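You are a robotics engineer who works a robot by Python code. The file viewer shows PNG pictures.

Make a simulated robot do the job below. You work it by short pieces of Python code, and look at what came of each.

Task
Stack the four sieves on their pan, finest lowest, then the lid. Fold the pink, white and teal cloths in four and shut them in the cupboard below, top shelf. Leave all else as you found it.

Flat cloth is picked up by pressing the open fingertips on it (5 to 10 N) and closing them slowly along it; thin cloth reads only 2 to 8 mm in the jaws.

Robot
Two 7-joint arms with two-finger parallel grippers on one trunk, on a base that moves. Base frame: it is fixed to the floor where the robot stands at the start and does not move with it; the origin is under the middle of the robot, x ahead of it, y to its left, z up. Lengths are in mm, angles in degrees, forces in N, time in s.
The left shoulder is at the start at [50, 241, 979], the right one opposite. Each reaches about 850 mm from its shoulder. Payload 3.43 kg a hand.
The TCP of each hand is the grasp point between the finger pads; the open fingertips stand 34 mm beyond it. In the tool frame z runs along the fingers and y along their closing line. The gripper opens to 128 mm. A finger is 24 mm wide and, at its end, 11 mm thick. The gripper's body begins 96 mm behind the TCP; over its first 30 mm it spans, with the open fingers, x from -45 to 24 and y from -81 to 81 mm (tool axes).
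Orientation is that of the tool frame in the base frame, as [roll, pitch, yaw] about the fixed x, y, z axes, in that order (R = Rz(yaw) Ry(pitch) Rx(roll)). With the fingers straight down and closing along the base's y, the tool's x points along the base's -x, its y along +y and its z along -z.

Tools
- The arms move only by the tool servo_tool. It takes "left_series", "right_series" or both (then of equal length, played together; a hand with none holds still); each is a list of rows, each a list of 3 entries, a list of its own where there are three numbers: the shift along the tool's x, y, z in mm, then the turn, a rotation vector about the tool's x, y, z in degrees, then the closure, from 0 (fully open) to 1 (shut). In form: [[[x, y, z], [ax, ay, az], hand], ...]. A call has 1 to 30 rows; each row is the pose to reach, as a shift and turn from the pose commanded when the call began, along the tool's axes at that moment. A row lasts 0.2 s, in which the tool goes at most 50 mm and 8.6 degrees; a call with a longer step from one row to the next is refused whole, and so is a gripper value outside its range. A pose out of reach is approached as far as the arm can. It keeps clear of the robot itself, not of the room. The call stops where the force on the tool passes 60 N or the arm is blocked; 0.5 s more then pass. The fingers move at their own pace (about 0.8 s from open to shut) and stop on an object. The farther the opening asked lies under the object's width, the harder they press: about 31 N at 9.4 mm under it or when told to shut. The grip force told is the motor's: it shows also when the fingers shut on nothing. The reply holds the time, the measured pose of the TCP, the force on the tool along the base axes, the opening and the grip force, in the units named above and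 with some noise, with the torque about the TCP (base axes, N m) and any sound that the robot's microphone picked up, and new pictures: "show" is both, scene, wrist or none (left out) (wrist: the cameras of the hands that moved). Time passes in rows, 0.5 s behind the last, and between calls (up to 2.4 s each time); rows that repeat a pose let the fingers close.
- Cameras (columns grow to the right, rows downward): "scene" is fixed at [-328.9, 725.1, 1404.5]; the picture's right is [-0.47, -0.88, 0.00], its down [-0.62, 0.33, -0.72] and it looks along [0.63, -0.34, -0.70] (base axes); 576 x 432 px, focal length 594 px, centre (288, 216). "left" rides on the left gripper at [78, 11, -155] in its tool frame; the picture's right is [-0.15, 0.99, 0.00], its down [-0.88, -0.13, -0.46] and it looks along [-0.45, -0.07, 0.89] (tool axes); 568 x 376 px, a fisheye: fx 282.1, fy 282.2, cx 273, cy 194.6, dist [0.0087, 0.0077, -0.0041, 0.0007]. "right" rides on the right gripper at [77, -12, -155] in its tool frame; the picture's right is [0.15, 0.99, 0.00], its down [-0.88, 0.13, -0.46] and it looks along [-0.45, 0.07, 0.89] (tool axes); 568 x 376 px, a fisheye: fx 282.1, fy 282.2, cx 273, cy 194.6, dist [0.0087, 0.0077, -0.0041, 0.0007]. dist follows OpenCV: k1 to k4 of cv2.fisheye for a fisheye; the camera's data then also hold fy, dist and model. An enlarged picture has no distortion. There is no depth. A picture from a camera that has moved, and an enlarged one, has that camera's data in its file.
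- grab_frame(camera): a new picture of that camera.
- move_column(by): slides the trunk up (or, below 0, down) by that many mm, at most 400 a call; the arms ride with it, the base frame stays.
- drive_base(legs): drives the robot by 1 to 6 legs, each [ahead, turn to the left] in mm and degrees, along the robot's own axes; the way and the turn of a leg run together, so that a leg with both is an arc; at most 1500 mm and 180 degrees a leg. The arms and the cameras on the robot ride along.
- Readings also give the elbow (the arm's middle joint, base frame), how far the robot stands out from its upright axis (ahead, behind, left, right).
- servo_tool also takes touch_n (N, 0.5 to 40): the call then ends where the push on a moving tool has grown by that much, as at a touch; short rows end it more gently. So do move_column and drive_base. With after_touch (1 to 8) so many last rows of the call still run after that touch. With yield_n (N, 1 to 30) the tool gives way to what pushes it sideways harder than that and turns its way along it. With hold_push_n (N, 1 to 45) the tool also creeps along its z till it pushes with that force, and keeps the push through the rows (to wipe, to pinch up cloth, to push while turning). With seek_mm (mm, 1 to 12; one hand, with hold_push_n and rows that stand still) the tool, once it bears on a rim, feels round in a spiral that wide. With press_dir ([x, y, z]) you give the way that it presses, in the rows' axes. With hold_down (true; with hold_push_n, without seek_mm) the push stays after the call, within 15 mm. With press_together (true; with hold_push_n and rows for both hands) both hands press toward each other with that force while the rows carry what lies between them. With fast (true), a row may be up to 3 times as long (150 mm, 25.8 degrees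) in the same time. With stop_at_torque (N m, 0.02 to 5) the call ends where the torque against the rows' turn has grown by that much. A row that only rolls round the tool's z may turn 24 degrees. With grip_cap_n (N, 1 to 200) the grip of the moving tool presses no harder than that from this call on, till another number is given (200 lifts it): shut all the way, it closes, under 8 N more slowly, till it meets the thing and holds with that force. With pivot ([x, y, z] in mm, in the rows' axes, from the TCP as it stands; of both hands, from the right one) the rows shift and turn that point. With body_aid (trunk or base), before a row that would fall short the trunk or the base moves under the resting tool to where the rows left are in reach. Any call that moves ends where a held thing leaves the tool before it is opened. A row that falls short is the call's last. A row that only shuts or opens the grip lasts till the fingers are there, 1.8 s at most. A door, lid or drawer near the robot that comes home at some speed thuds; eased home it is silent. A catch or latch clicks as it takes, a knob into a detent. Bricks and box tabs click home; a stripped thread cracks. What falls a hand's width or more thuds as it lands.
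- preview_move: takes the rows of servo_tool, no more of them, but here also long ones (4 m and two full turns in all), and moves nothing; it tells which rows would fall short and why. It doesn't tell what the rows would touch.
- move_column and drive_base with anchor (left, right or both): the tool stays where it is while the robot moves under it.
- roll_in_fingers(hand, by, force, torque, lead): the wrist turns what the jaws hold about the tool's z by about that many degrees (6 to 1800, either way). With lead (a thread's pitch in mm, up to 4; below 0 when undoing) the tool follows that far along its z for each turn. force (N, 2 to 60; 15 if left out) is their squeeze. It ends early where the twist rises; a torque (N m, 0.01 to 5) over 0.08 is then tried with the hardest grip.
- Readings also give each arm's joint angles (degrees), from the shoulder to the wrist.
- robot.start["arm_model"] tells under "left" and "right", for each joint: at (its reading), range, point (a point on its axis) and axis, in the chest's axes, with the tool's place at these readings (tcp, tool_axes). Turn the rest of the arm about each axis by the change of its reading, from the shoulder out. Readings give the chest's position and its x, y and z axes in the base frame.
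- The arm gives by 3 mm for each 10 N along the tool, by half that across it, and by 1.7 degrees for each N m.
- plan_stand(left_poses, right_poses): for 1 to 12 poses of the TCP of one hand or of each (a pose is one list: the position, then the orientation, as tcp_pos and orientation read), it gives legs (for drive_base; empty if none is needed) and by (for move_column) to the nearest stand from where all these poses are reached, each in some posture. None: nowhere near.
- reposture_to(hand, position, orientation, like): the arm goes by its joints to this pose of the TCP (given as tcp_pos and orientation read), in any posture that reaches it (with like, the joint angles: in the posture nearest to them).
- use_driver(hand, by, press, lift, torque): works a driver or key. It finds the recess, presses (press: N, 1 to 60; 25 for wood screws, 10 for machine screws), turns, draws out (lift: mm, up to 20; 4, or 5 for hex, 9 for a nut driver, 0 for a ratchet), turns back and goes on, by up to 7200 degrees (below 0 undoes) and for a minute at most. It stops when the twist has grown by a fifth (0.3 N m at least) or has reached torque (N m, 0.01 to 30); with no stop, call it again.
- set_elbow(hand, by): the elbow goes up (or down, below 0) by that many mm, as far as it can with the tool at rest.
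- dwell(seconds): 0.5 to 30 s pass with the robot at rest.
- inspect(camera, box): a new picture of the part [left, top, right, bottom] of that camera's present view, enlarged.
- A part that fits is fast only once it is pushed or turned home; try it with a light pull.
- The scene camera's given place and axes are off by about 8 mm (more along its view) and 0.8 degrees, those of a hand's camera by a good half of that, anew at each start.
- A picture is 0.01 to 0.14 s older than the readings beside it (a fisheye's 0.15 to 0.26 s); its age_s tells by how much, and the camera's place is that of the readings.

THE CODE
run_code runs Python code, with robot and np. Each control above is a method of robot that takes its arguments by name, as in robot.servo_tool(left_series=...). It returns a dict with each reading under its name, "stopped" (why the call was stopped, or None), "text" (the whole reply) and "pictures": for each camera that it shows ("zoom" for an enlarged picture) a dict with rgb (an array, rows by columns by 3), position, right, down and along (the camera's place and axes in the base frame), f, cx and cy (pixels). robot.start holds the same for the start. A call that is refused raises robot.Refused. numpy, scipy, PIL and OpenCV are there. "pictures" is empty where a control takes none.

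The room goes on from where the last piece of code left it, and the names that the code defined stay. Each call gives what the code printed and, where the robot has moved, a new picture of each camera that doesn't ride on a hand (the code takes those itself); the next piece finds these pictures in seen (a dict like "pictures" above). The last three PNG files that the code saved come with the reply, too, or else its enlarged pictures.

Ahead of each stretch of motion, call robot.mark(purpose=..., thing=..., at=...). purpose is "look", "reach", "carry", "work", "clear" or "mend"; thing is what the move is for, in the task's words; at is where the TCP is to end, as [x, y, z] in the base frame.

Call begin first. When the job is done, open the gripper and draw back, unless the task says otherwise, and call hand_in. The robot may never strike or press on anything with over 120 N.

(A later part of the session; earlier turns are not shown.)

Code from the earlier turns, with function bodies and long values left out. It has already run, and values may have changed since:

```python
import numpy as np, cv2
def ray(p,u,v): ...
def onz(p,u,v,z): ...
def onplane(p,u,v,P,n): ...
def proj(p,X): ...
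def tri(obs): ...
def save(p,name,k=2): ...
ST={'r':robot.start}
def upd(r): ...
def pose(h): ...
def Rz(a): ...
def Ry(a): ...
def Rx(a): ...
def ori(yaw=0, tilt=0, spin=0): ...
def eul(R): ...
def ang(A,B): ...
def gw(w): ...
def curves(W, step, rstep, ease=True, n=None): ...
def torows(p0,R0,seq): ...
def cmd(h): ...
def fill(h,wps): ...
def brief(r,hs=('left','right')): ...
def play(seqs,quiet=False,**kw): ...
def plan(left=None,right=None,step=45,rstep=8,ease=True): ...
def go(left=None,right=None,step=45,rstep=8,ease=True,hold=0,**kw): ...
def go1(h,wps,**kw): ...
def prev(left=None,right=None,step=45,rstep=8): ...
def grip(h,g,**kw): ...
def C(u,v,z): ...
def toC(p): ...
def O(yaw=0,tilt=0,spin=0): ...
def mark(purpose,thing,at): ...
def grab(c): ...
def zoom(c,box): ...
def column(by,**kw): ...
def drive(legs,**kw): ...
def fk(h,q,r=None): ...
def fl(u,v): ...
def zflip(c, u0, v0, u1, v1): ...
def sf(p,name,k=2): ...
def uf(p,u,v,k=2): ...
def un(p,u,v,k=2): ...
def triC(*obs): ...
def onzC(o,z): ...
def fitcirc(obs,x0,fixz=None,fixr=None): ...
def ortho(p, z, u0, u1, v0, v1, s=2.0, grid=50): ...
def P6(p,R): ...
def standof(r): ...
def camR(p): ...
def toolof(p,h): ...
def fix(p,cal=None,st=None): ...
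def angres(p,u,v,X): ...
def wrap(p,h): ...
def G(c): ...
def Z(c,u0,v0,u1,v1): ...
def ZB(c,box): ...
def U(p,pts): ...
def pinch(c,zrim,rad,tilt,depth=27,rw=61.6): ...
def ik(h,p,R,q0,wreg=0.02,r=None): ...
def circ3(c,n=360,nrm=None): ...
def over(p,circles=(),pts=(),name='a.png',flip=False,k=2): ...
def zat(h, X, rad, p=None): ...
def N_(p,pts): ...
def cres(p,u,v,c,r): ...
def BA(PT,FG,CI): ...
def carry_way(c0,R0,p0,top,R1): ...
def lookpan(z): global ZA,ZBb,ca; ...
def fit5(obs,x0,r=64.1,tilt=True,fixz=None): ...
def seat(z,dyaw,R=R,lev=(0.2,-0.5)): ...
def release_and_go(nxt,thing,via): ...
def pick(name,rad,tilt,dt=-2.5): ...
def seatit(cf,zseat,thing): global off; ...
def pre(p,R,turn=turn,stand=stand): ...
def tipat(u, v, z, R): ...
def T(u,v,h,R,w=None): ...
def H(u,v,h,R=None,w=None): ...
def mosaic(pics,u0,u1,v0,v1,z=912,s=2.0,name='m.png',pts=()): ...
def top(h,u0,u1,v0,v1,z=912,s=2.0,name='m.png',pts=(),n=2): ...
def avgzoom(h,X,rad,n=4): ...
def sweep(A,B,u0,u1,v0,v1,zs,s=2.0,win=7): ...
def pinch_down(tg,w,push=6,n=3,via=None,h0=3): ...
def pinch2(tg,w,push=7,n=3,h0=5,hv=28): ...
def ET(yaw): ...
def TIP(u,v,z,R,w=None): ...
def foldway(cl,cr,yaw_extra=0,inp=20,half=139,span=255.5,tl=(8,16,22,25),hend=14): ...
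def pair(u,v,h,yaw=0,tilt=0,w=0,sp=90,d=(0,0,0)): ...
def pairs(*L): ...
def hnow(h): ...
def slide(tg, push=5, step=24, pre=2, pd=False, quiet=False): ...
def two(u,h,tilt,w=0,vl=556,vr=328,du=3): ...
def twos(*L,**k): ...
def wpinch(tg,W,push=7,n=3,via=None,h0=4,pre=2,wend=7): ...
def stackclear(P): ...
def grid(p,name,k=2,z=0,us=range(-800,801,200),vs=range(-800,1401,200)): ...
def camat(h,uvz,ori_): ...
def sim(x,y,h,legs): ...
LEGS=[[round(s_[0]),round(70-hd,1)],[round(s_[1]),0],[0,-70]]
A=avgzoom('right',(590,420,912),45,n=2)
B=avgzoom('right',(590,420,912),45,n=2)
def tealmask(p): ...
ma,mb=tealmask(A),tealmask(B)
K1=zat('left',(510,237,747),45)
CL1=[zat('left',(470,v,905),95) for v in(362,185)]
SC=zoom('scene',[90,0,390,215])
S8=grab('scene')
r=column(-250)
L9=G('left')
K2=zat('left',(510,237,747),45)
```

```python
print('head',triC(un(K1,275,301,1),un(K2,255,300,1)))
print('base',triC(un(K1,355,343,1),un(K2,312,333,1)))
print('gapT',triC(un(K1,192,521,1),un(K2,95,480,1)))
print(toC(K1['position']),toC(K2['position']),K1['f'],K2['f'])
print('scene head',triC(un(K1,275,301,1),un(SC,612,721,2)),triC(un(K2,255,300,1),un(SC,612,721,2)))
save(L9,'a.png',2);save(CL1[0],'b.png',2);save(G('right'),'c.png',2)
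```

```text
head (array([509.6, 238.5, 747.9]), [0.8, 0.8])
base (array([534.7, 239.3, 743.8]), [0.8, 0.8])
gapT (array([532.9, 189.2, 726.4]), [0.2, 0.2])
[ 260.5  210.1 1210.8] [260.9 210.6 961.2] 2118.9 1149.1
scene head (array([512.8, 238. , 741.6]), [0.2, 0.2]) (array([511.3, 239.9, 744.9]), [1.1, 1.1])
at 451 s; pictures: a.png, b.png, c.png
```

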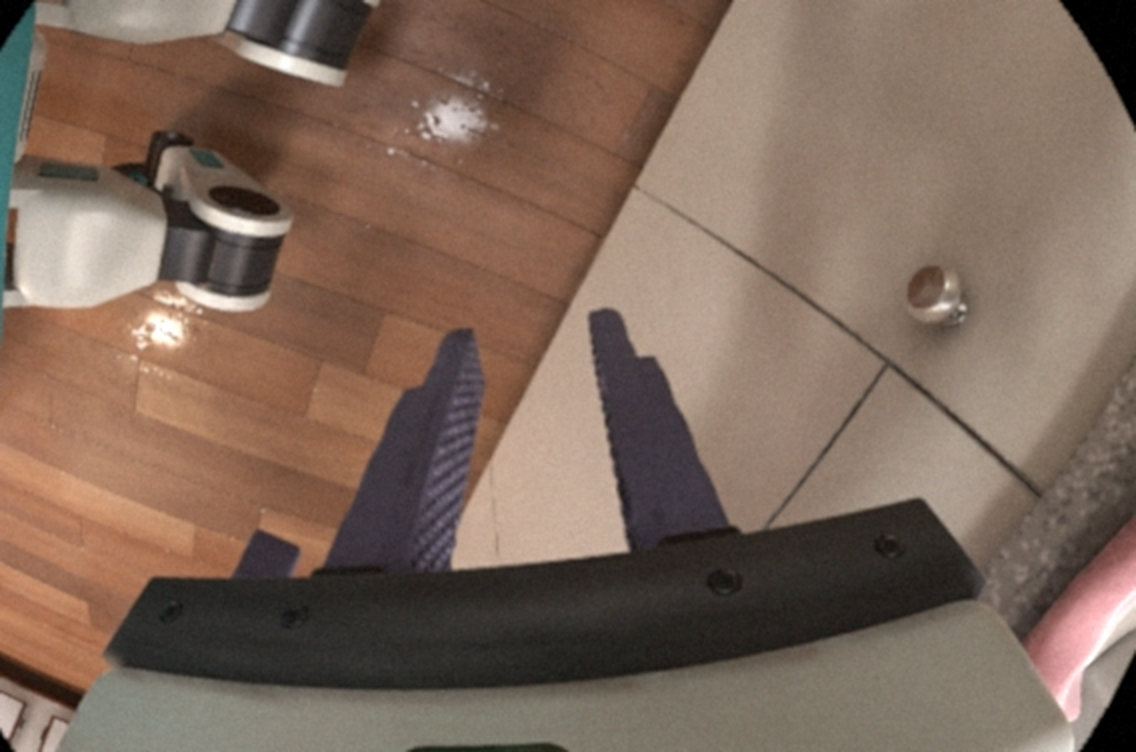

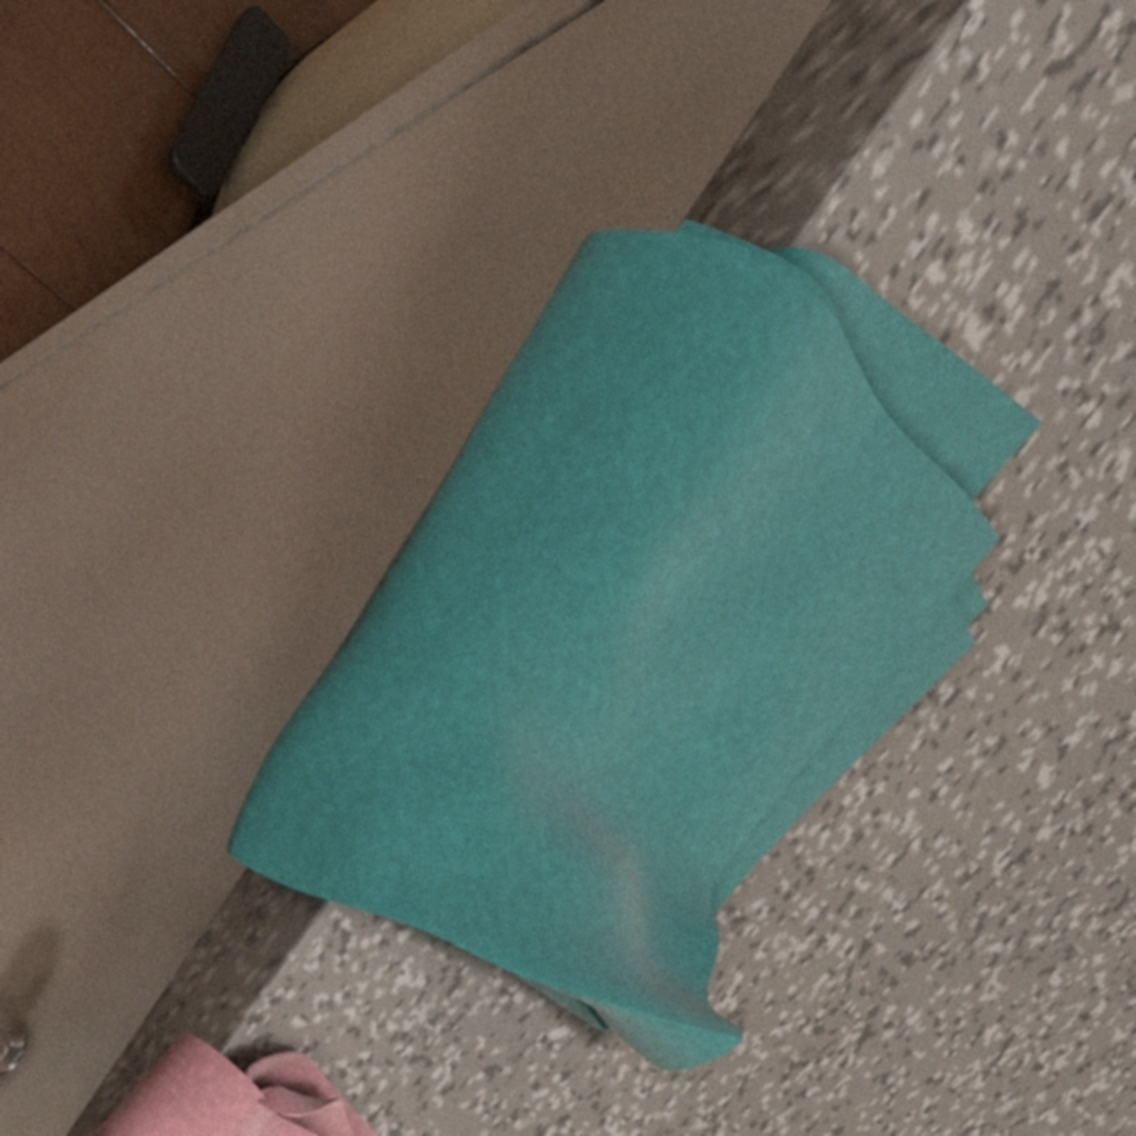

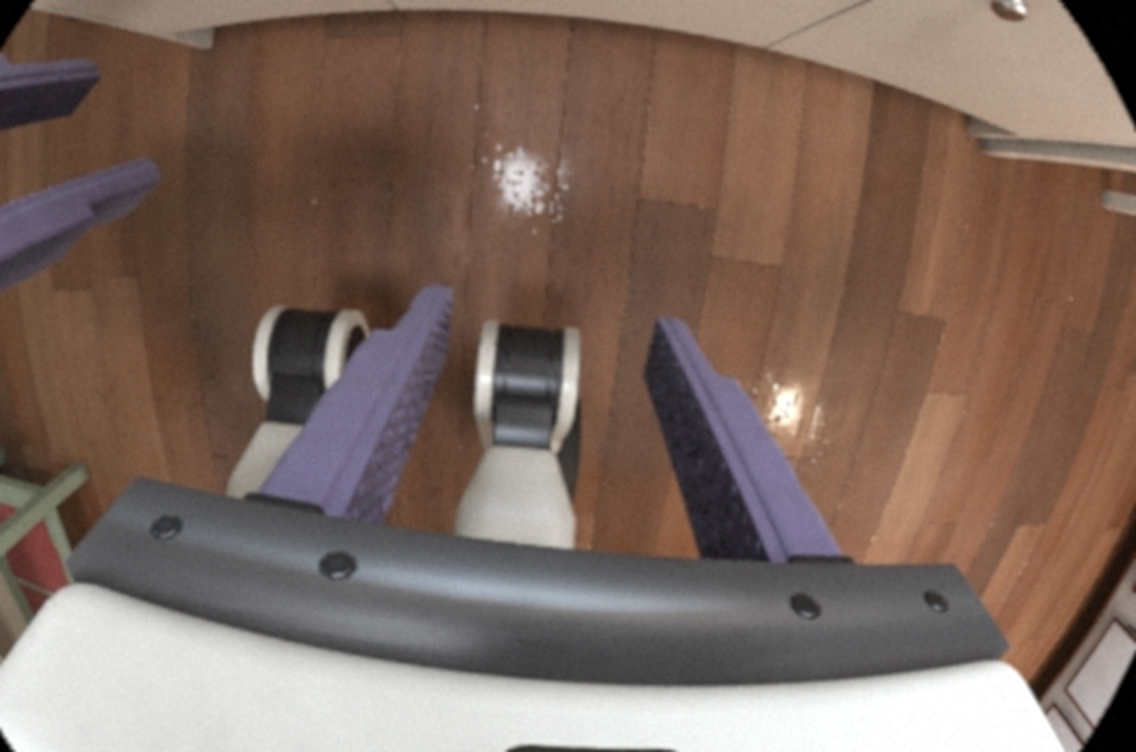

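```python
def onU(obs,u):
    p,x,y=obs
    a=onzC(obs,0.);c=toC(p['position']);d=a-c
    return c+d*(u-c[0])/d[0]
o=un(K1,232,378,1);print(type(o),len(o))
for px in[(232,378),(318,225)]: print(onU(un(K1,*px,1),510))
print('hinge line',[onU(un(S8,*px,1),534) for px in[(52,283),(100,410)]],'right',[onU(un(S8,*px,1),534) for px in[(256,135),(265,355)]])
print('hinge L',[onU(un(CL1[0],*px),534) for px in[(590,5),(400,135),(5,388)]])
print('teal low',triC(un(CL1[0],592,238),un(SC,335,760)),triC(un(CL1[0],230,850),un(SC,570,552)),triC(un(CL1[0],742,1040),un(SC,300,320)),triC(un(CL1[0],1040,423),un(SC,53,601)))
save(CL1[1],'a.png',2)
```

```text
<class 'tuple'> 3
[510.  220.1 748.7]
[510.  254.7 746.2]
hinge line [array([534. , 595. , 821.5]), array([534. , 605.7, 509.7])] right [array([534. , 189.7, 812.7]), array([534. , 194.1, 157.1])]
hinge L [array([534. , 586. , 706.3]), array([534. , 582.6, 630.6]), array([534. , 582.2, 316.9])]
teal low (array([467.3, 429.7, 884.5]), [1.1, 1.1]) (array([474.6, 298. , 888.2]), [0.4, 0.4]) (array([592.7, 309.1, 949.1]), [0.8, 0.8]) (array([582.1, 447.2, 908.5]), [0.7, 0.7])
at 451 s; pictures: a.png
```

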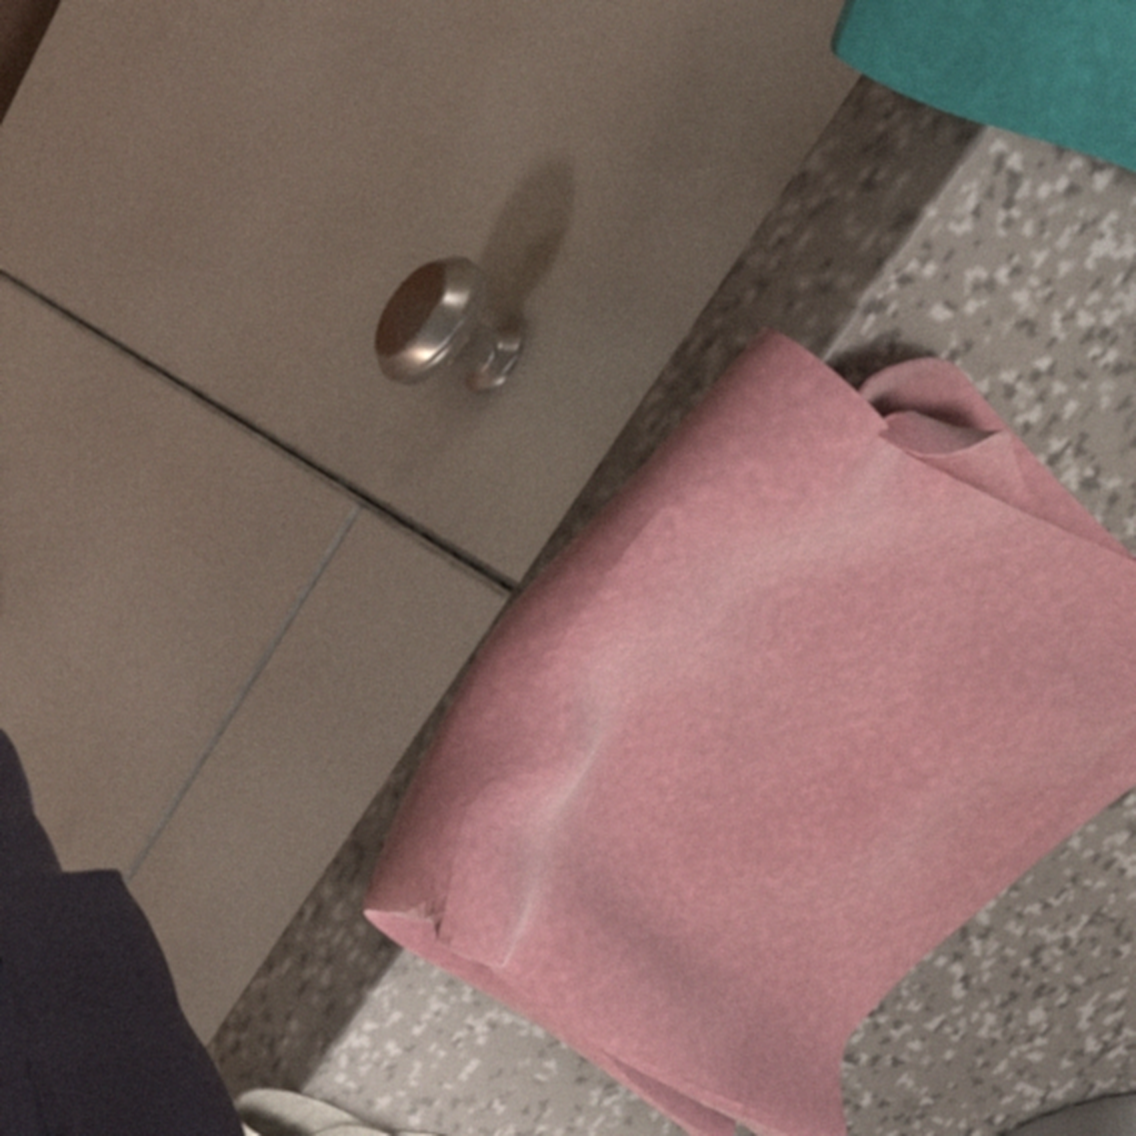

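```python
HG=np.array([534.,585.]);KN=np.array([510.,238.5,746.5])
def knob(phi):
    d=Rz(-phi)[:2,:2]@(KN[:2]-HG);return np.r_[HG+d,KN[2]]
def KW(phi,yaw,back=0,w=None,tilt=80):
    R=O(yaw,tilt,-90);return (C(*knob(phi))+R[:,2]*(11-back)-34*R[:,2],R,None if w is None else gw(w))
RK=O(-30,80,-90)
Wl=[TIP(385,215,770,O(-20,45,-62),55),KW(0,-30,70,62),KW(0,-30,0,62)]
arc=[KW(ph,-30-ph*0.36) for ph in range(10,91,10)]
r=prev(left=Wl+arc)
q0=np.array(ST['r']['left_joint angles'])
for p_,R_,g_ in plan(left=Wl+arc)['left'][::2]:
    q0,e=ik('left',p_,R_,q0);P,_=fk('left',q0);print(q0.round(),round(e,1),toC(P[3]).round(),toC(P[5]).round())
```

```text
27 rows: every row is in reach
[109.  25. -97. 117.  95. -83.  33.] 0.0 [ 254.  449. 1070.] [ 270.  150. 1042.]
[ 109.   35. -100.  129.   78.  -79.   30.] 0.0 [ 233.  496. 1062.] [ 238.  199. 1020.]
[ 107.   46. -105.  139.   57.  -72.   25.] 0.0 [ 202.  546. 1038.] [214. 251. 985.]
[ 102.   58. -110.  141.   37.  -62.   14.] 10.6 [ 162.  588. 1007.] [215. 298. 947.]
[  92.   70. -115.  141.    7.  -49.   10.] 3.2 [109. 621. 974.] [204. 348. 891.]
[  82.   74. -115.  133.  -26.  -37.   19.] 0.0 [ 84. 630. 955.] [215. 386. 838.]
[  75.   66. -111.  121.  -46.  -34.   32.] 0.0 [119. 612. 934.] [259. 385. 797.]
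[  74.   68. -111.  123.  -51.  -33.   33.] 0.0 [112. 616. 932.] [244. 386. 791.]
[  70.   84. -115.  132.  -77.  -28.   50.] 0.0 [ 29. 644. 952.] [174. 436. 791.]
[  55.  101. -107.  132. -124.  -31.   89.] 0.0 [-52. 647. 995.] [117. 504. 791.]
[  43.  111. -102.  123. -147.  -50.  109.] 0.0 [ -82.  636. 1042.] [ 76. 588. 791.]
[  39.  113. -101.  106. -157.  -70.  118.] 0.0 [ -83.  633. 1054.] [ 56. 681. 791.]
[  38.  107. -101.   82. -161.  -89.  124.] 0.0 [ -62.  642. 1030.] [ 58. 780. 791.]
[  36.  100.  -98.   64. -161. -102.  127.] 0.0 [ -37.  648. 1002.] [ 69. 835. 791.]
at 451 s; pictures: scene
```

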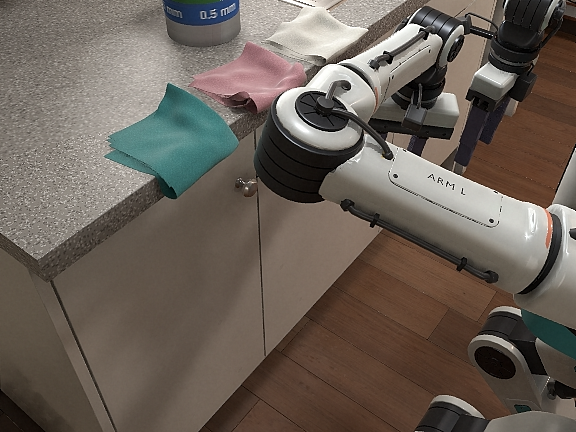

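```python
Wl=[TIP(395,205,738,O(-18,42,-64),55),KW(0,-30,55,62)]
r=prev(left=Wl)
if 'every row' in r['text']:
    mark('reach','cupboard',KW(0,-30,0)[0])
    r=go(left=Wl,step=42)
    K3=zat('left',(510,237,747),45);save(K3,'a.png',1);save(G('left'),'b.png',2)
    print(proj(K3,np.array([C(*KN)])))
```

```text
13 rows: every row is in reach
  left uvz [442.7 276.7 759.2] ori [99.9, 0.0, 84.9] F [2.5, 2.4, 0.5] w 62.0 gf 0.0 q [78, 69, -116, 124, -48, -35, 33] elb [107. 620. 944.]
  > left joints allow a turn about the tool's z of: [220.0, -300.0]
[[282.1 290.6]]
at 454 s; pictures: scene, a.png, b.png
```

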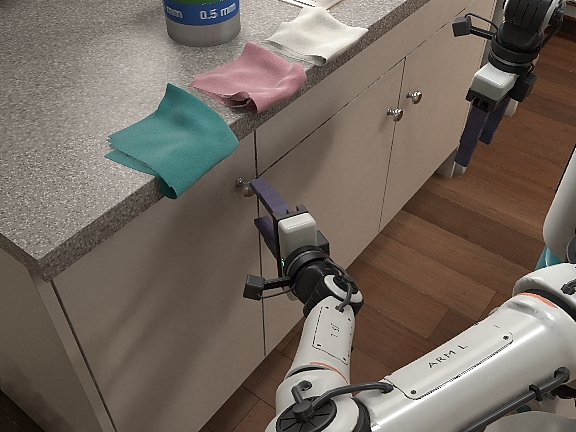

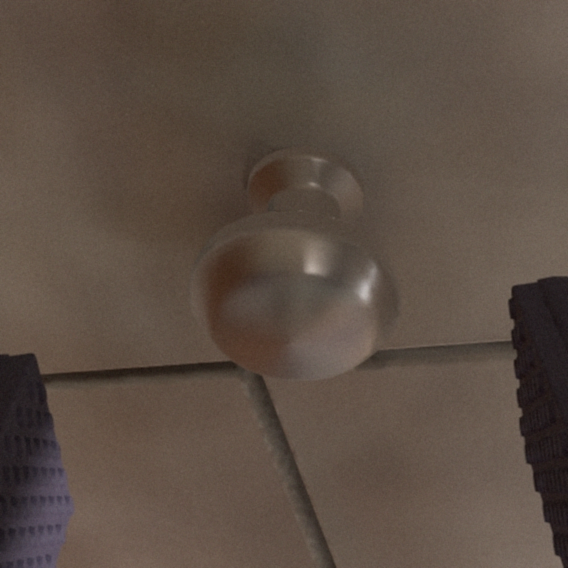

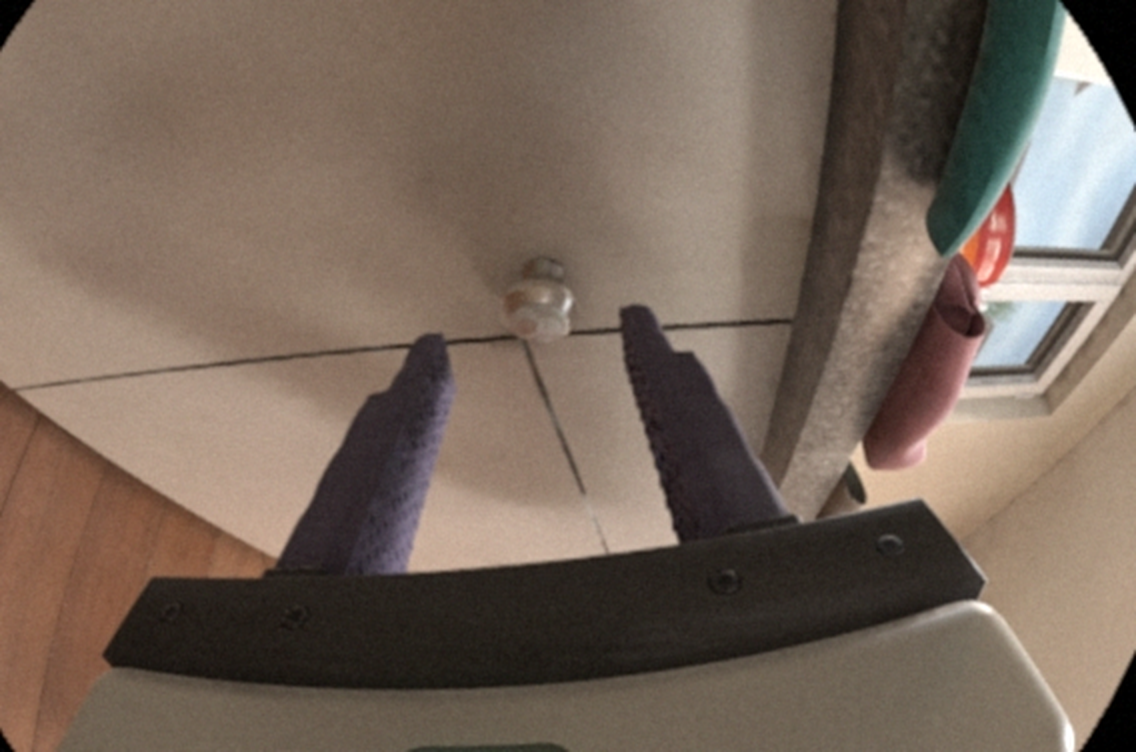

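```python
X,e=triC(un(K1,275,301,1),un(K2,255,300,1),un(K3,296,293,1));print(X,e);KN=X
mark('reach','cupboard',KW(0,-30,0)[0])
r=go(left=[KW(0,-30,0,50)],step=25,quiet=True)
r=grip('left',1.0)
if 28<r['left_gripper_width']<38:
    mark('work','cupboard',KW(35,-40,0)[0])
    S={'left':[KW(ph,-30-0.3*ph,0,0) for ph in(1,2.5,5,8,12,16.5,21,25.5,30,34,36)]}
    r=play(S,yield_n=12)
    save(G('left'),'b.png',2)
```

```text
[509.1 238.5 748.7] [0.8, 0.8, 0.2]
  left uvz [489.5 249.7 750.6] ori [99.9, 0.1, 84.9] F [4.6, 2.7, -1.8] w 35.3 gf 31.3 q [80, 58, -115, 114, -44, -36, 35] elb [155. 592. 939.]
  > left joints allow a turn about the tool's z of: [220.0, -300.0]
  left uvz [293.6 334.7 750.4] ori [99.6, -0.5, 74.2] F [-0.8, 1.5, -4.3] w 35.0 gf 30.4 q [65, 99, -117, 133, -112, -28, 76] elb [-49. 648. 983.]
  > left joints allow a turn about the tool's z of: [270.0, -90.0]
at 459 s; pictures: scene, b.png
```

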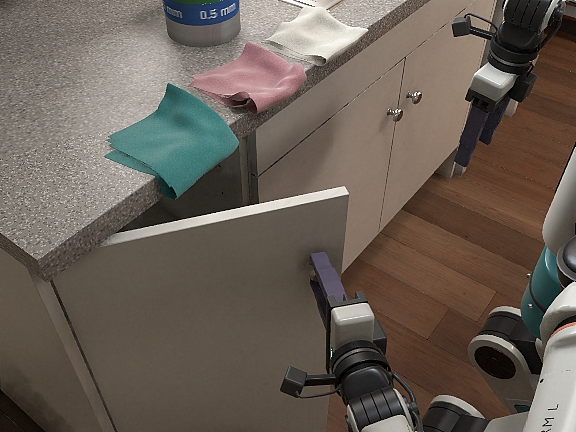

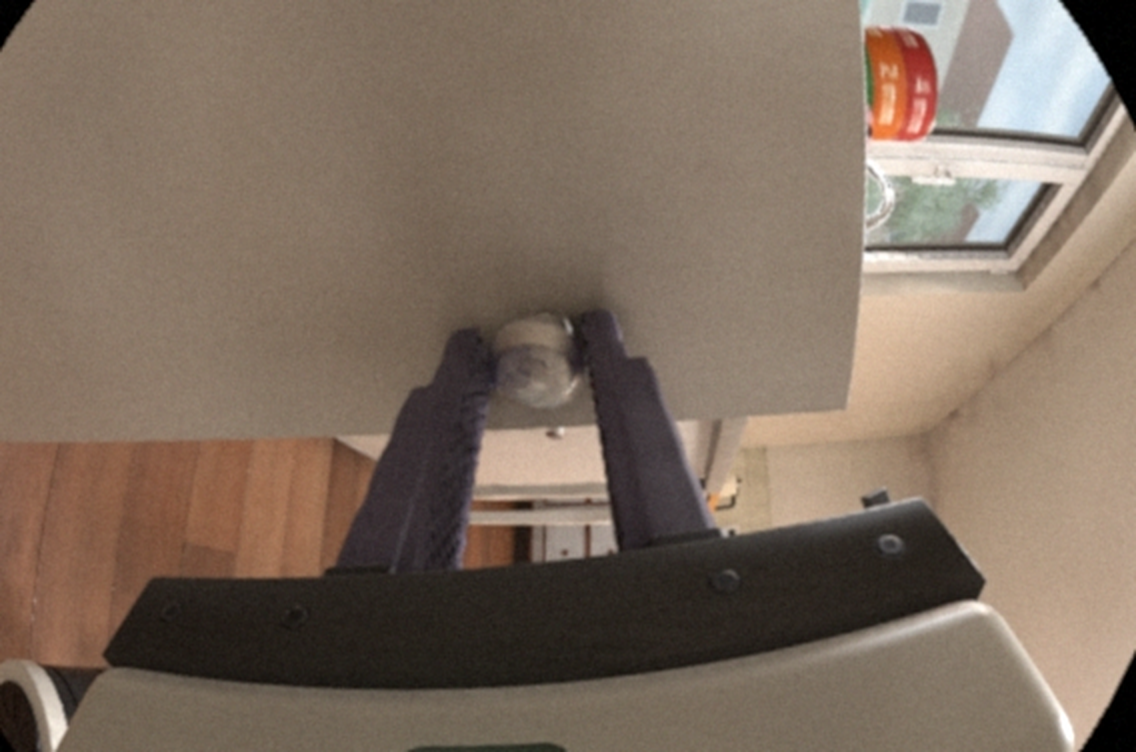

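```python
def yw(ph): return np.interp(ph,[0,36,65,95],[-30,-40.8,-50,-54])
arc=[KW(ph,yw(ph),0,0) for ph in(39,44,50,56,62,68,74,79.5,84,87.5,89)]
r=prev(left=arc+[KW(95,yw(95),0,0),KW(95,yw(95),40,60)])
mark('work','cupboard',arc[-1][0])
r=play({'left':arc},yield_n=12)
save(G('left'),'b.png',2)
```

```text
11 rows: every row is in reach
  left uvz [172.5 620.8 750.6] ori [99.9, 0.7, 61.3] F [1.1, -0.2, -10.9] w 35.3 gf 30.4 q [37, 105, -104, 75, -155, -93, 124] elb [ -60.  643. 1026.]
  > left joints allow a turn about the tool's z of: [300.0, -50.0]
at 462 s; pictures: scene, b.png
```

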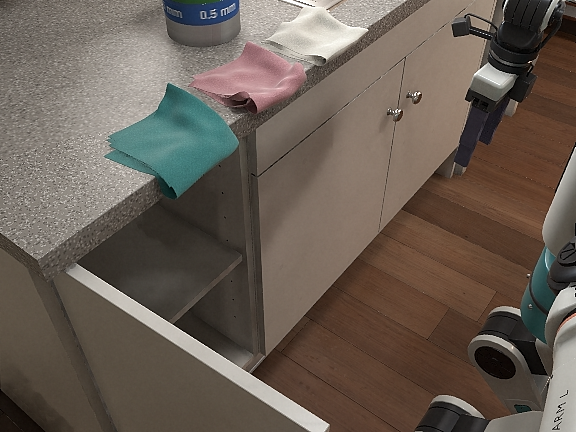

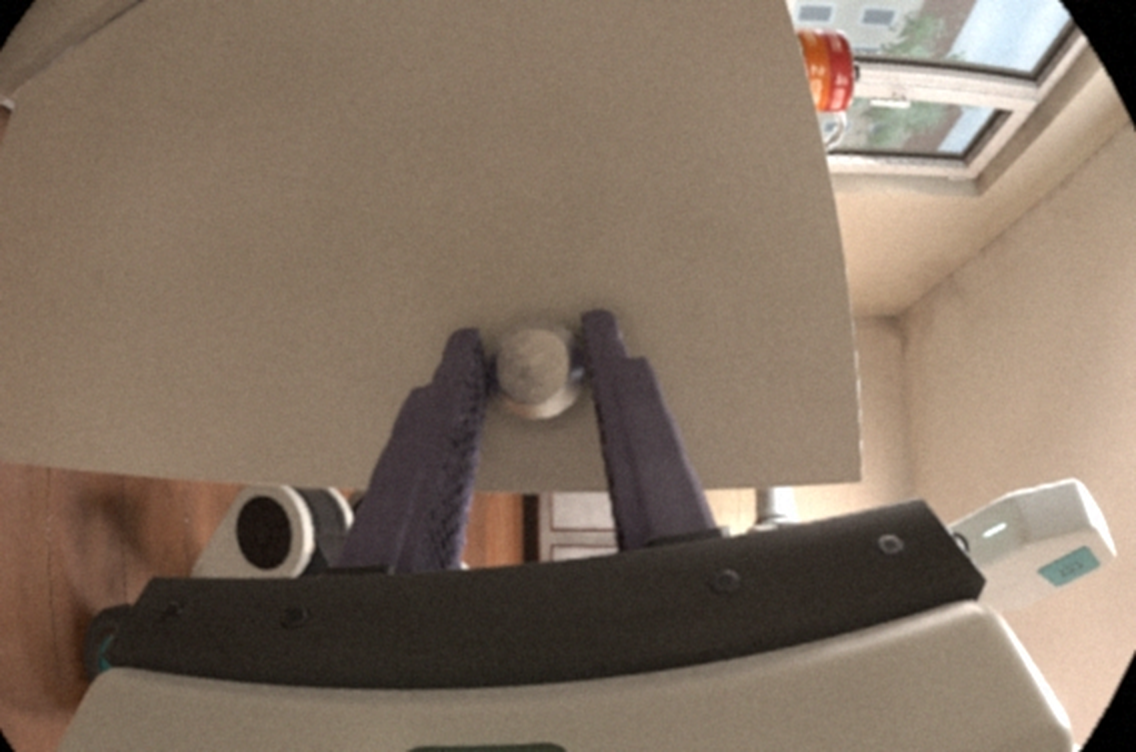

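```python
p0,R0_=pose('left');pk,Rk,_=KW(89,yw(89),0,0);d0=p0-pk;print(d0.round(1))
arc=[(KW(ph,yw(ph),0,0)[0]+d0,R0_,1.0) for ph in(91,93,95,96)]
mark('work','cupboard',arc[-1][0])
r=play({'left':arc},touch_n=9)
SZ=zoom('scene',[60,150,300,390]);save(SZ,'a.png',2)
```

```text
[-0.4 -1.6 -2.1]
  left uvz [176.8 661.7 750.4] ori [99.7, 0.9, 61.2] F [-2.9, -5.8, -9.8] w 35.0 gf 30.9 q [36, 99, -105, 60, -152, -101, 127] elb [ -39.  648. 1000.]
  > left joints allow a turn about the tool's z of: [300.0, -40.0]
at 464 s; pictures: scene, a.png
```

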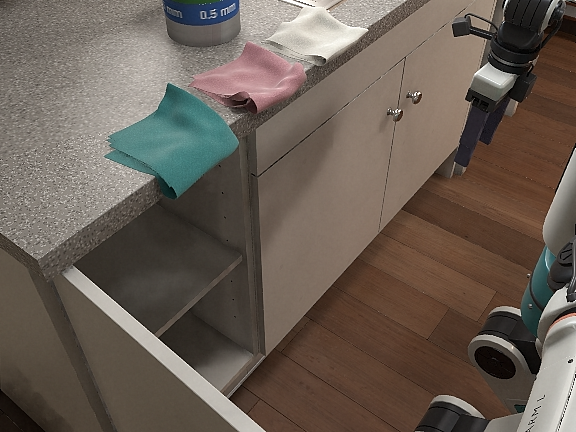

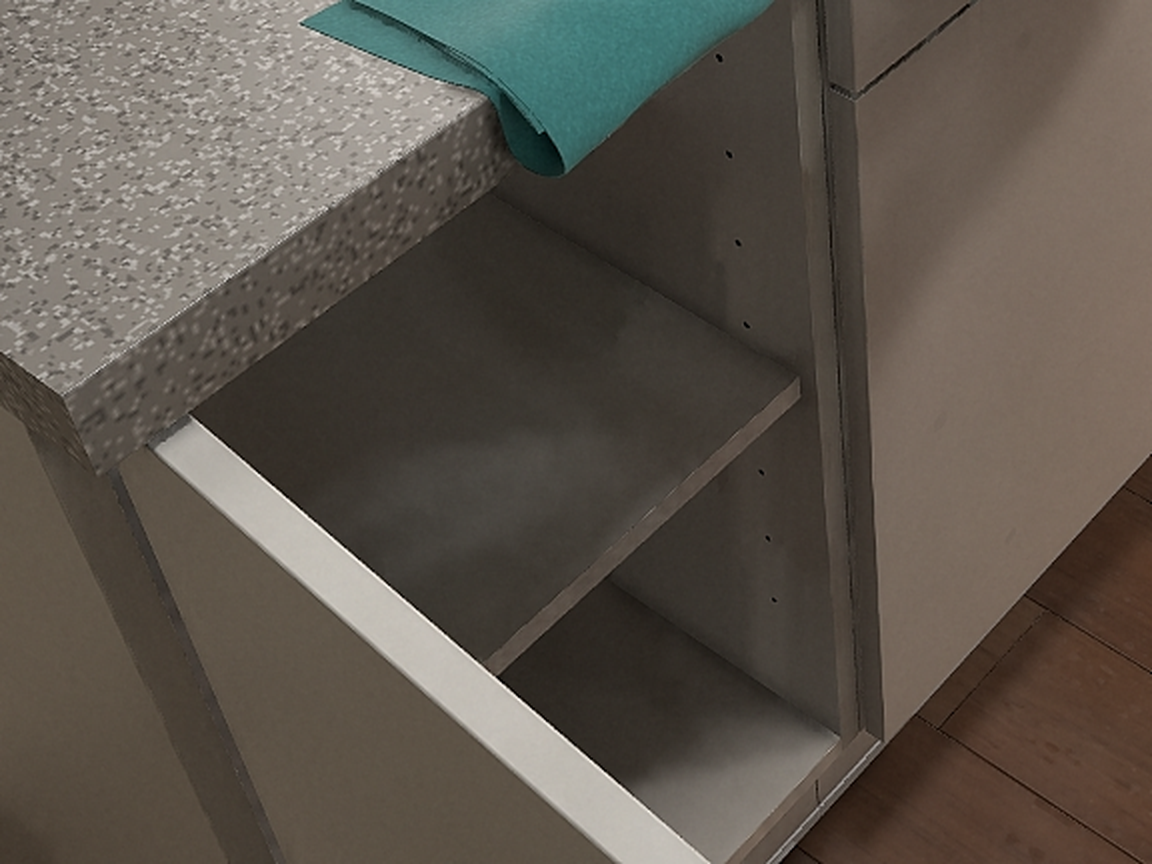

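```python
def RH(yaw,pitch=0): return O(yaw,90-pitch,-90)
pk,Rk=pose('left')
Wl=[(pk-Rk[:,2]*30,Rk,gw(62)),TIP(178,690,860,O(-50,80,-90),62),TIP(215,660,1000,O(-45,80,-90),60),TIP(330,470,1005,O(-25,78,-90),60),TIP(420,290,950,O(-18,80,-90),60)]
pr0,Rr0=pose('right')
Wr=[(pr0+C(-3*k,-38*k,0),Rr0,None) for k in range(1,6)]
r=prev(left=Wl,right=Wr)
def doorclear(P,phi=96):
    d=np.array([-np.sin(np.radians(phi)),-np.cos(np.radians(phi))]);best=(1e9,)
    for i in range(2,7):
        for t in np.linspace(0,1,10):
            x=toC(P[i]+(P[i+1]-P[i])*t);s=np.clip((x[:2]-[534,576])@d,0,400);c=np.r_[np.array([534,576])+s*d,min(x[2],868)]
            dd=np.linalg.norm(x-c)-9
            if dd<best[0]: best=(round(dd),i,x.round())
    return best
def simarm(wps,every=2,h='left'):
    q0=np.array(ST['r'][h+'_joint angles'])
    for i,(p_,R_,g_) in enumerate(plan(**{h:wps})[h]):
        q0,e=ik(h,p_,R_,q0)
        if i%every==0: P,_=fk(h,q0);print(q0.round(),round(e,1),'elb',toC(P[3]).round(),'tip',toC(p_+34*R_[:,2]).round(),doorclear(P))
simarm(Wl)
```

```text
18 rows: left hand would fall short: row 15, 16, 17, 18 (row 15: joint 4 at its end (1 is at the shoulder); short by 30.0 mm and 1.0 degrees; the last pose is in reach with the trunk moved by -100.0 mm; with body_aid the robot looks for a place from which the rows are in reach)
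[  36.   97. -108.   53. -150. -108.  128.] 0.0 elb [-33. 650. 990.] tip [182. 654. 748.] (57, 6, array([162., 681., 754.]))
[  36.  106. -100.   53. -151. -111.  138.] 0.0 elb [ -57.  644. 1027.] tip [177. 687. 827.] (88, 6, array([156., 713., 833.]))
[  33.  117.  -88.   61. -151. -108.  148.] 0.0 elb [ -84.  625. 1082.] tip [184. 686. 915.] (100, 6, array([162., 711., 921.]))
[  30.  128.  -78.   71. -148. -102.  156.] 0.0 elb [-100.  596. 1134.] tip [210. 665. 996.] (145, 6, array([ 186.,  689., 1002.]))
[  29.  143.  -73.   99. -141.  -79.  153.] 0.0 elb [-125.  545. 1186.] tip [ 261.  595. 1004.] (133, 6, array([ 234.,  615., 1010.]))
[  49.  144.  -65.  121. -153.  -47.  167.] 0.0 elb [-194.  540. 1140.] tip [ 303.  519. 1005.] (150, 6, array([ 274.,  536., 1012.]))
[  52.  140.  -54.  138. -147.  -20.  168.] 0.0 elb [-190.  553. 1127.] tip [ 344.  443. 1003.] (188, 6, array([ 206.,  505., 1035.]))
[  43.  124.  -39.  141. -128.    1.  151.] 21.4 elb [-116.  606. 1106.] tip [383. 367. 984.] (210, 4, array([ 135.,  499., 1052.]))
[  37.   90.  -25.  141. -130.   34.  143.] 36.2 elb [  5. 649. 981.] tip [414. 303. 956.] (136, 3, array([ 78., 586., 997.]))
at 464 s; pictures: scene
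```

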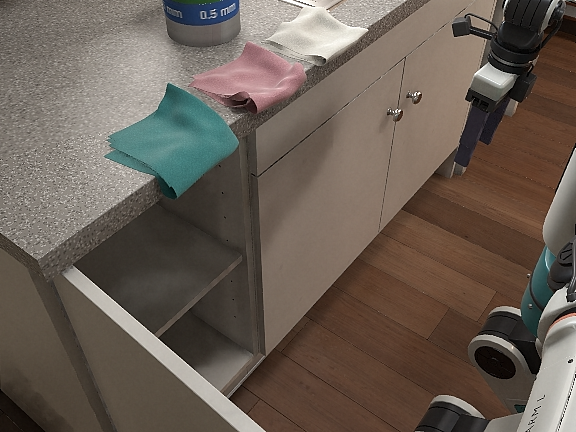

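```python
Wl=[(pk-Rk[:,2]*26,Rk,gw(62)),TIP(180,684,860,RH(-48,12),62),TIP(228,645,985,RH(-42,22),60),TIP(350,470,975,RH(-25,38),60),TIP(435,290,930,RH(-18,36),60)]
r=prev(left=Wl,right=Wr);simarm(Wl)
```

```text
18 rows: left hand would fall short: row 10, 11, 12, 13, 14, 15, 16, 17, 18 (row 10: joint 2, 7 at its end (1 is at the shoulder); short by 21.0 mm and 2.0 degrees; another posture of the arm reaches the last pose; with body_aid the robot looks for a place from which the rows are in reach)
[  36.   97. -108.   54. -150. -108.  128.] 0.0 elb [-33. 650. 991.] tip [182. 654. 748.] (57, 6, array([162., 681., 754.]))
[  35.  109.  -99.   58. -152. -107.  137.] 0.0 elb [ -66.  640. 1043.] tip [179. 681. 828.] (81, 6, array([158., 707., 835.]))
[  30.  123.  -86.   68. -153. -101.  147.] 0.0 elb [ -92.  612. 1109.] tip [188. 679. 912.] (93, 6, array([165., 702., 921.]))
[  24.  136.  -74.   79. -151.  -94.  156.] 0.0 elb [ -96.  569. 1173.] tip [221. 651. 982.] (132, 6, array([197., 673., 995.]))
[  30.  144.  -62.   99. -159.  -69.  169.] 5.4 elb [-130.  538. 1190.] tip [275. 588. 981.] (119, 6, array([252., 607., 996.]))
[  30.  144.  -54.  114. -155.  -50.  169.] 33.9 elb [-128.  537. 1192.] tip [321. 518. 978.] (122, 6, array([305., 538., 984.]))
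[  28.  144.  -40.  131. -144.  -22.  169.] 43.8 elb [-120.  534. 1199.] tip [364. 445. 973.] (167, 6, array([349., 456., 977.]))
[ 21. 122.  -3. 132. -75.  34. 115.] 0.0 elb [ -55.  605. 1135.] tip [402. 369. 957.] (230, 6, array([376., 379., 977.]))
[  -2.  133.   16.  135. -102.   27.  155.] 0.0 elb [  11.  562. 1192.] tip [430. 303. 935.] (280, 6, array([404., 312., 955.]))
at 464 s; pictures: scene
```

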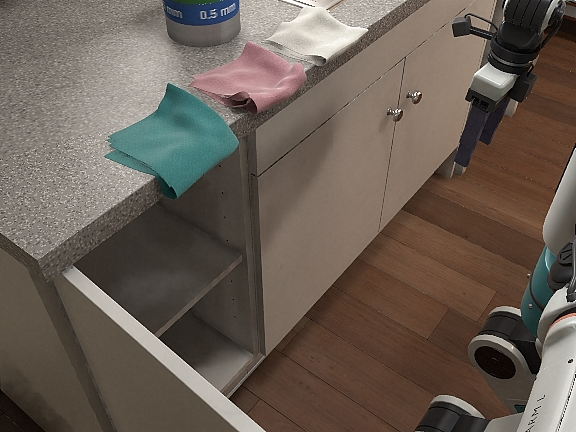

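```python
def RI(yaw,pitch=0,spin=90): return O(yaw,90-pitch,spin)
Wl=[(pk-Rk[:,2]*26,Rk,gw(62)),TIP(180,684,860,RI(-48,12,-100),62),TIP(228,645,975,RI(-42,22,-130),60),TIP(350,470,960,RI(-25,38,-165),60),TIP(435,300,930,RI(-18,36,160),60)]
Wn=[TIP(440,120,925,RI(-18,14,115),60),TIP(440,32,912,RI(-18,-6),60),TIP(489,15,913,RI(-18,-6),60)]
r=prev(left=Wl+Wn);simarm(Wl+Wn,2)
print(robot.start['arm_model']['left']['range'])
```

```text
30 rows: left hand would fall short: row 11, 12, 13, 14, 15, 16, 17, 18, 19, 24, 25, 26, 27, 28, 29, 30 (row 11: joint 2, 5 at its end (1 is at the shoulder); short by 11.0 mm and 2.0 degrees; another posture of the arm reaches the last pose; with body_aid the robot looks for a place from which the rows are in reach)
[  36.   97. -108.   54. -150. -108.  128.] 0.0 elb [-33. 650. 991.] tip [182. 654. 748.] (57, 6, array([162., 681., 754.]))
[  36.  109.  -99.   58. -153. -106.  131.] 0.0 elb [ -68.  640. 1043.] tip [179. 681. 829.] (81, 6, array([158., 706., 836.]))
[  35.  122.  -86.   68. -157. -101.  129.] 0.0 elb [ -99.  614. 1100.] tip [187. 679. 909.] (92, 6, array([165., 703., 918.]))
[  33.  133.  -74.   78. -159.  -91.  125.] 0.0 elb [-119.  582. 1146.] tip [217. 654. 970.] (122, 6, array([194., 676., 982.]))
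[  31.  142.  -65.   95. -161.  -74.  117.] 0.0 elb [-128.  548. 1182.] tip [260. 607. 971.] (111, 6, array([237., 625., 987.]))
[  29.  144.  -54.  110. -161.  -55.  114.] 16.3 elb [-126.  537. 1193.] tip [308. 537. 966.] (113, 6, array([290., 555., 980.]))
[  28.  144.  -41.  125. -161.  -31.  112.] 27.1 elb [-118.  534. 1199.] tip [353. 465. 960.] (148, 6, array([337., 478., 972.]))
[  18.  144.  -22.  133. -161.  -11.  110.] 18.4 elb [ -76.  529. 1217.] tip [396. 391. 948.] (203, 6, array([374., 402., 962.]))
[   2.  144.    6.  134. -102.   14.   51.] 0.1 elb [  -5.  520. 1230.] tip [431. 314. 932.] (269, 6, array([406., 323., 952.]))
[ -14.  141.   27.  138. -131.   34.   71.] 0.0 elb [  61.  525. 1213.] tip [442. 252. 928.] (306, 2, array([  12.,  426., 1084.]))
[ -32.  144.   44.  140. -143.   54.   68.] 0.0 elb [ 131.  508. 1190.] tip [442. 194. 927.] (292, 2, array([  44.,  419., 1074.]))
[ -62.  144.   70.  140. -153.   77.   46.] 0.0 elb [ 217.  502. 1093.] tip [440. 141. 926.] (238, 2, array([ 179.,  478., 1075.]))
[ -63.  144.   68.  139. -161.   69.   35.] 37.7 elb [ 219.  503. 1089.] tip [437.  90. 921.] (235, 2, array([ 180.,  478., 1072.]))
[ -63.  144.   69.  137. -161.   62.   21.] 82.4 elb [ 219.  502. 1090.] tip [432.  44. 912.] (236, 2, array([ 199.,  490., 1081.]))
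[ -63.  144.   68.  129. -161.   51.   12.] 103.8 elb [ 219.  503. 1089.] tip [474.  19. 912.] (235, 2, array([ 180.,  478., 1072.]))
[[-66.0, 170.0], [-23.0, 147.0], [-147.0, 147.0], [2.0, 144.0], [-164.0, 164.0], [-115.0, 115.0], [-172.0, 172.0]]
at 464 s; pictures: scene
```

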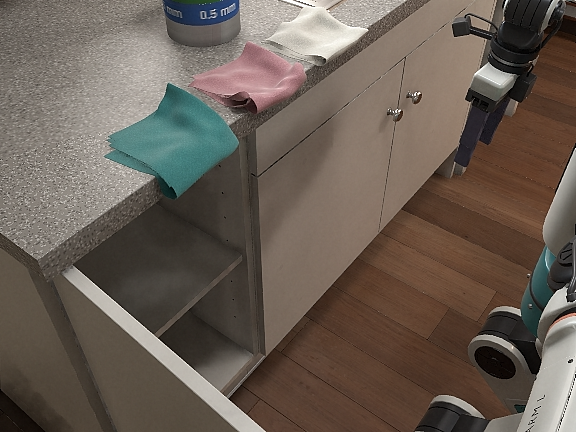

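```python
RNG=np.array(robot.start['arm_model']['left']['range'])
KP={'white':((489,15,913),-18,-6),'whitepre':((440,32,908),-18,-6),'pink':((489,185,911),-10,-12),'teal':((488,365,906),-10,-22),'tealpre':((440,373,886),-10,-22),
    'Rin':((715,290,635),-10,25),'Rend':((610,290,535),-10,25),'Lin':((715,470,635),5,25),'Lend':((610,470,535),5,25),'down':((410,330,700),-10,40)}
for spin,seeds in((-90,[[80,40,-80,110,40,-60,30],[50,30,-30,110,10,-60,0]]),(90,[[80,40,-80,110,-140,60,30],[80,40,-80,110,40,-60,-150]])):
  for sd in seeds:
    print('spin',spin,sd)
    for k,(x,ya,pi) in KP.items():
        R_=RI(ya,pi,spin);p_=TIP(*x,R_,0)[0]
        qq,e=ik('left',p_,R_,np.array(sd,float));P,_=fk('left',qq)
        print('  ',k,qq.round(),round(e,1),'elb',toC(P[3]).round(),'wr',toC(P[5]).round(),doorclear(P)[0])
```

```text
spin -90 [80, 40, -80, 110, 40, -60, 30]
   white [  89.   13. -107.  115.  -15.  -88.   15.] 0.0 elb [286. 383. 964.] wr [234.  98. 885.] 229
   whitepre [  89.   13. -109.  124.  -17.  -98.   15.] 0.0 elb [286. 385. 963.] wr [185. 115. 880.] 227
   pink [  77.   41. -104.  129.  -35.  -85.   12.] 0.0 elb [221. 525. 918.] wr [229. 231. 855.] 88
   teal [  66.   73. -100.  124.  -67.  -65.   41.] 0.0 elb [ 80. 629. 930.] wr [241. 408. 805.] 37
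   tealpre [  61.   78. -104.  129.  -74.  -70.   43.] 0.0 elb [ 54. 638. 933.] wr [193. 416. 785.] 44
   Rin [ 70.  30. -99.  61.  -2. -23.   6.] 0.0 elb [242. 473. 879.] wr [474. 332. 749.] 125
   Rend [  57.   36. -102.   74.  -28.  -35.   28.] 0.0 elb [200. 502. 831.] wr [369. 332. 649.] 100
   Lin [ 68.  41. -97.  58.  -1. -23.   9.] 0.0 elb [212. 522. 884.] wr [471. 449. 749.] 79
   Lend [ 55.  48. -99.  71. -29. -34.  35.] 0.0 elb [164. 552. 846.] wr [366. 449. 649.] 54
   down [ 73.  74. -98. 139.  18. -58. -11.] 0.0 elb [ 82. 631. 944.] wr [206. 366. 874.] 64
spin -90 [50, 30, -30, 110, 10, -60, 0]
   white [ 49.  12. -71. 115. -34. -71. -22.] 0.0 elb [216. 379. 780.] wr [234.  98. 885.] 220
   whitepre [ 45.  14. -73. 124. -38. -77. -24.] 0.0 elb [198. 392. 764.] wr [185. 115. 880.] 209
   pink [ 33.  35. -57. 129. -43. -62. -17.] 0.0 elb [135. 501. 763.] wr [229. 231. 855.] 107
   teal [ 21.  69. -49. 124. -71. -51.  35.] 0.0 elb [ 40. 623. 867.] wr [241. 408. 805.] 49
   tealpre [ 18.  77. -57. 129. -77. -61.  40.] 0.0 elb [ 21. 636. 896.] wr [193. 416. 785.] 59
   Rin [ 53.  28. -65.  61.   9. -24. -34.] 0.0 elb [212. 464. 814.] wr [474. 333. 749.] 136
   Rend [ 30.  31. -55.  74. -21. -25. -16.] 0.0 elb [128. 483. 746.] wr [369. 333. 649.] 126
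   Lin [ 50.  37. -57.  58.   8. -23. -31.] 0.0 elb [185. 510. 820.] wr [471. 449. 749.] 91
   Lend [ 25.  40. -44.  71. -22. -23. -10.] 0.0 elb [ 97. 526. 759.] wr [366. 449. 649.] 88
   down [ 29.  70. -51. 139.  21. -63. -26.] 0.0 elb [ 53. 625. 879.] wr [206. 366. 874.] 53
spin 90 [80, 40, -80, 110, -140, 60, 30]
   white [ 132.  -20. -144.  115. -161.   86.   71.] 0.1 elb [ 201.  219. 1158.] wr [234.  98. 885.] 357
   whitepre [ 131.  -17. -139.  124. -161.   97.   68.] 0.1 elb [ 208.  230. 1157.] wr [185. 115. 880.] 353
   pink [ 126.   -0. -144.  129. -161.  104.   64.] 38.3 elb [ 238.  321. 1148.] wr [215. 177. 885.] 326
   teal [  -7.   21.    4.  124. -161.    4.  -86.] 0.0 elb [-32. 451. 688.] wr [241. 408. 805.] 178
   tealpre [ 134.  122. -144.  137. -161.    3.  -47.] 81.8 elb [-115.  610.  858.] wr [163. 501. 882.] 86
   Rin [  38.   13.  -22.   61. -161.   29.  -85.] 2.7 elb [181. 398. 748.] wr [475. 337. 749.] 205
   Rend [  13.    2.   -2.   74. -161.   24. -109.] 0.2 elb [ 70. 346. 681.] wr [369. 333. 649.] 250
   Lin [  37.   22.  -13.   57. -161.   27.  -82.] 4.6 elb [171. 446. 758.] wr [472. 456. 750.] 107
   Lend [  14.   11.    7.   71. -161.   22. -101.] 0.2 elb [ 72. 399. 687.] wr [366. 449. 649.] 103
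   down [  58.   74.  -82.  139. -161.   60.  -16.] 0.2 elb [ 73. 631. 924.] wr [206. 366. 874.] 55
spin 90 [80, 40, -80, 110, 40, -60, -150]
   white [  89.   13. -107.  115.  -15.  -88. -165.] 0.0 elb [286. 383. 964.] wr [234.  98. 885.] 229
   whitepre [  89.   13. -109.  124.  -17.  -98. -165.] 0.0 elb [286. 386. 963.] wr [185. 115. 880.] 227
   pink [  77.   41. -104.  129.  -35.  -85. -168.] 0.0 elb [221. 525. 918.] wr [229. 231. 855.] 88
   teal [  66.   73. -100.  124.  -67.  -65. -139.] 0.0 elb [ 80. 629. 930.] wr [241. 408. 805.] 37
   tealpre [  61.   78. -104.  129.  -74.  -70. -137.] 0.0 elb [ 54. 638. 933.] wr [193. 416. 785.] 44
   Rin [  72.   30. -104.   61.   -3.  -23. -169.] 0.0 elb [246. 471. 887.] wr [474. 333. 749.] 127
   Rend [  57.   36. -102.   74.  -28.  -35. -152.] 0.0 elb [200. 502. 831.] wr [369. 332. 649.] 100
   Lin [  69.   40.  -99.   58.   -2.  -23. -169.] 0.0 elb [214. 521. 887.] wr [471. 449. 749.] 79
   Lend [  55.   48.  -99.   71.  -29.  -34. -145.] 0.0 elb [164. 552. 846.] wr [366. 449. 649.] 54
   down [ 113.   64. -144.  139.   11.  -56. -169.] 3.9 elb [ 125.  610. 1021.] wr [205. 362. 871.] 119
at 464 s; pictures: none, as the robot has not moved
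```

```python
Wl=[(pk-Rk[:,2]*26,Rk,gw(62)),TIP(184,682,860,RH(-50,4),62),TIP(245,640,1040,RH(-42,-16),60),TIP(410,510,1055,RH(-30,-22),60),TIP(480,320,1020,RH(-20,-16),60),TIP(452,130,945,RH(-18,-8),60),TIP(436,32,906,RH(-18,-6),60)]
r=prev(left=Wl);simarm(Wl,2)
```

```text
26 rows: every row is in reach
[  36.   97. -108.   54. -150. -108.  128.] 0.0 elb [-33. 650. 991.] tip [182. 654. 748.] (56, 6, array([162., 681., 754.]))
[  41.  104. -104.   53. -149. -112.  138.] 0.0 elb [ -58.  645. 1018.] tip [183. 680. 832.] (82, 6, array([162., 706., 835.]))
[  42.  114.  -95.   62. -145. -110.  147.] 0.0 elb [ -89.  632. 1056.] tip [192. 677. 921.] (93, 6, array([169., 703., 920.]))
[  42.  122.  -86.   75. -138. -103.  153.] 0.0 elb [-114.  614. 1088.] tip [ 219.  659. 1006.] (141, 6, array([ 195.,  682., 1000.]))
[  43.  126.  -80.   92. -130.  -87.  148.] 0.0 elb [-126.  605. 1100.] tip [ 277.  617. 1046.] (152, 6, array([ 178.,  698., 1005.]))
[  43.  122.  -72.  105. -124.  -69.  139.] 0.0 elb [-115.  613. 1091.] tip [ 347.  567. 1052.] (121, 5, array([152., 701., 967.]))
[  46.  114.  -65.  114. -114.  -50.  123.] 0.0 elb [ -89.  632. 1058.] tip [ 410.  510. 1055.] (80, 5, array([193., 635., 954.]))
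[ 50. 104. -60. 124. -92. -32.  94.] 0.0 elb [ -52.  645. 1021.] tip [ 453.  436. 1046.] (98, 4, array([224., 547., 956.]))
[ 51.  89. -56. 132. -48. -31.  41.] 0.0 elb [ 10. 648. 970.] tip [ 476.  356. 1029.] (96, 4, array([108., 579., 961.]))
[ 58.  71. -64. 138. -26. -46.   8.] 0.0 elb [ 87. 625. 922.] tip [ 477.  274. 1005.] (56, 3, array([107., 599., 923.]))
[ 59.  53. -71. 140. -24. -63.  -6.] 0.0 elb [159. 572. 877.] tip [464. 195. 973.] (35, 2, array([159., 572., 877.]))
[ 57.  34. -77. 135. -28. -77. -13.] 0.0 elb [210. 491. 836.] tip [450. 116. 939.] (109, 2, array([210., 491., 836.]))
[ 56.  19. -82. 127. -34. -83. -15.] 0.0 elb [229. 417. 810.] tip [438.  46. 912.] (181, 3, array([229., 417., 810.]))
at 464 s; pictures: scene
```

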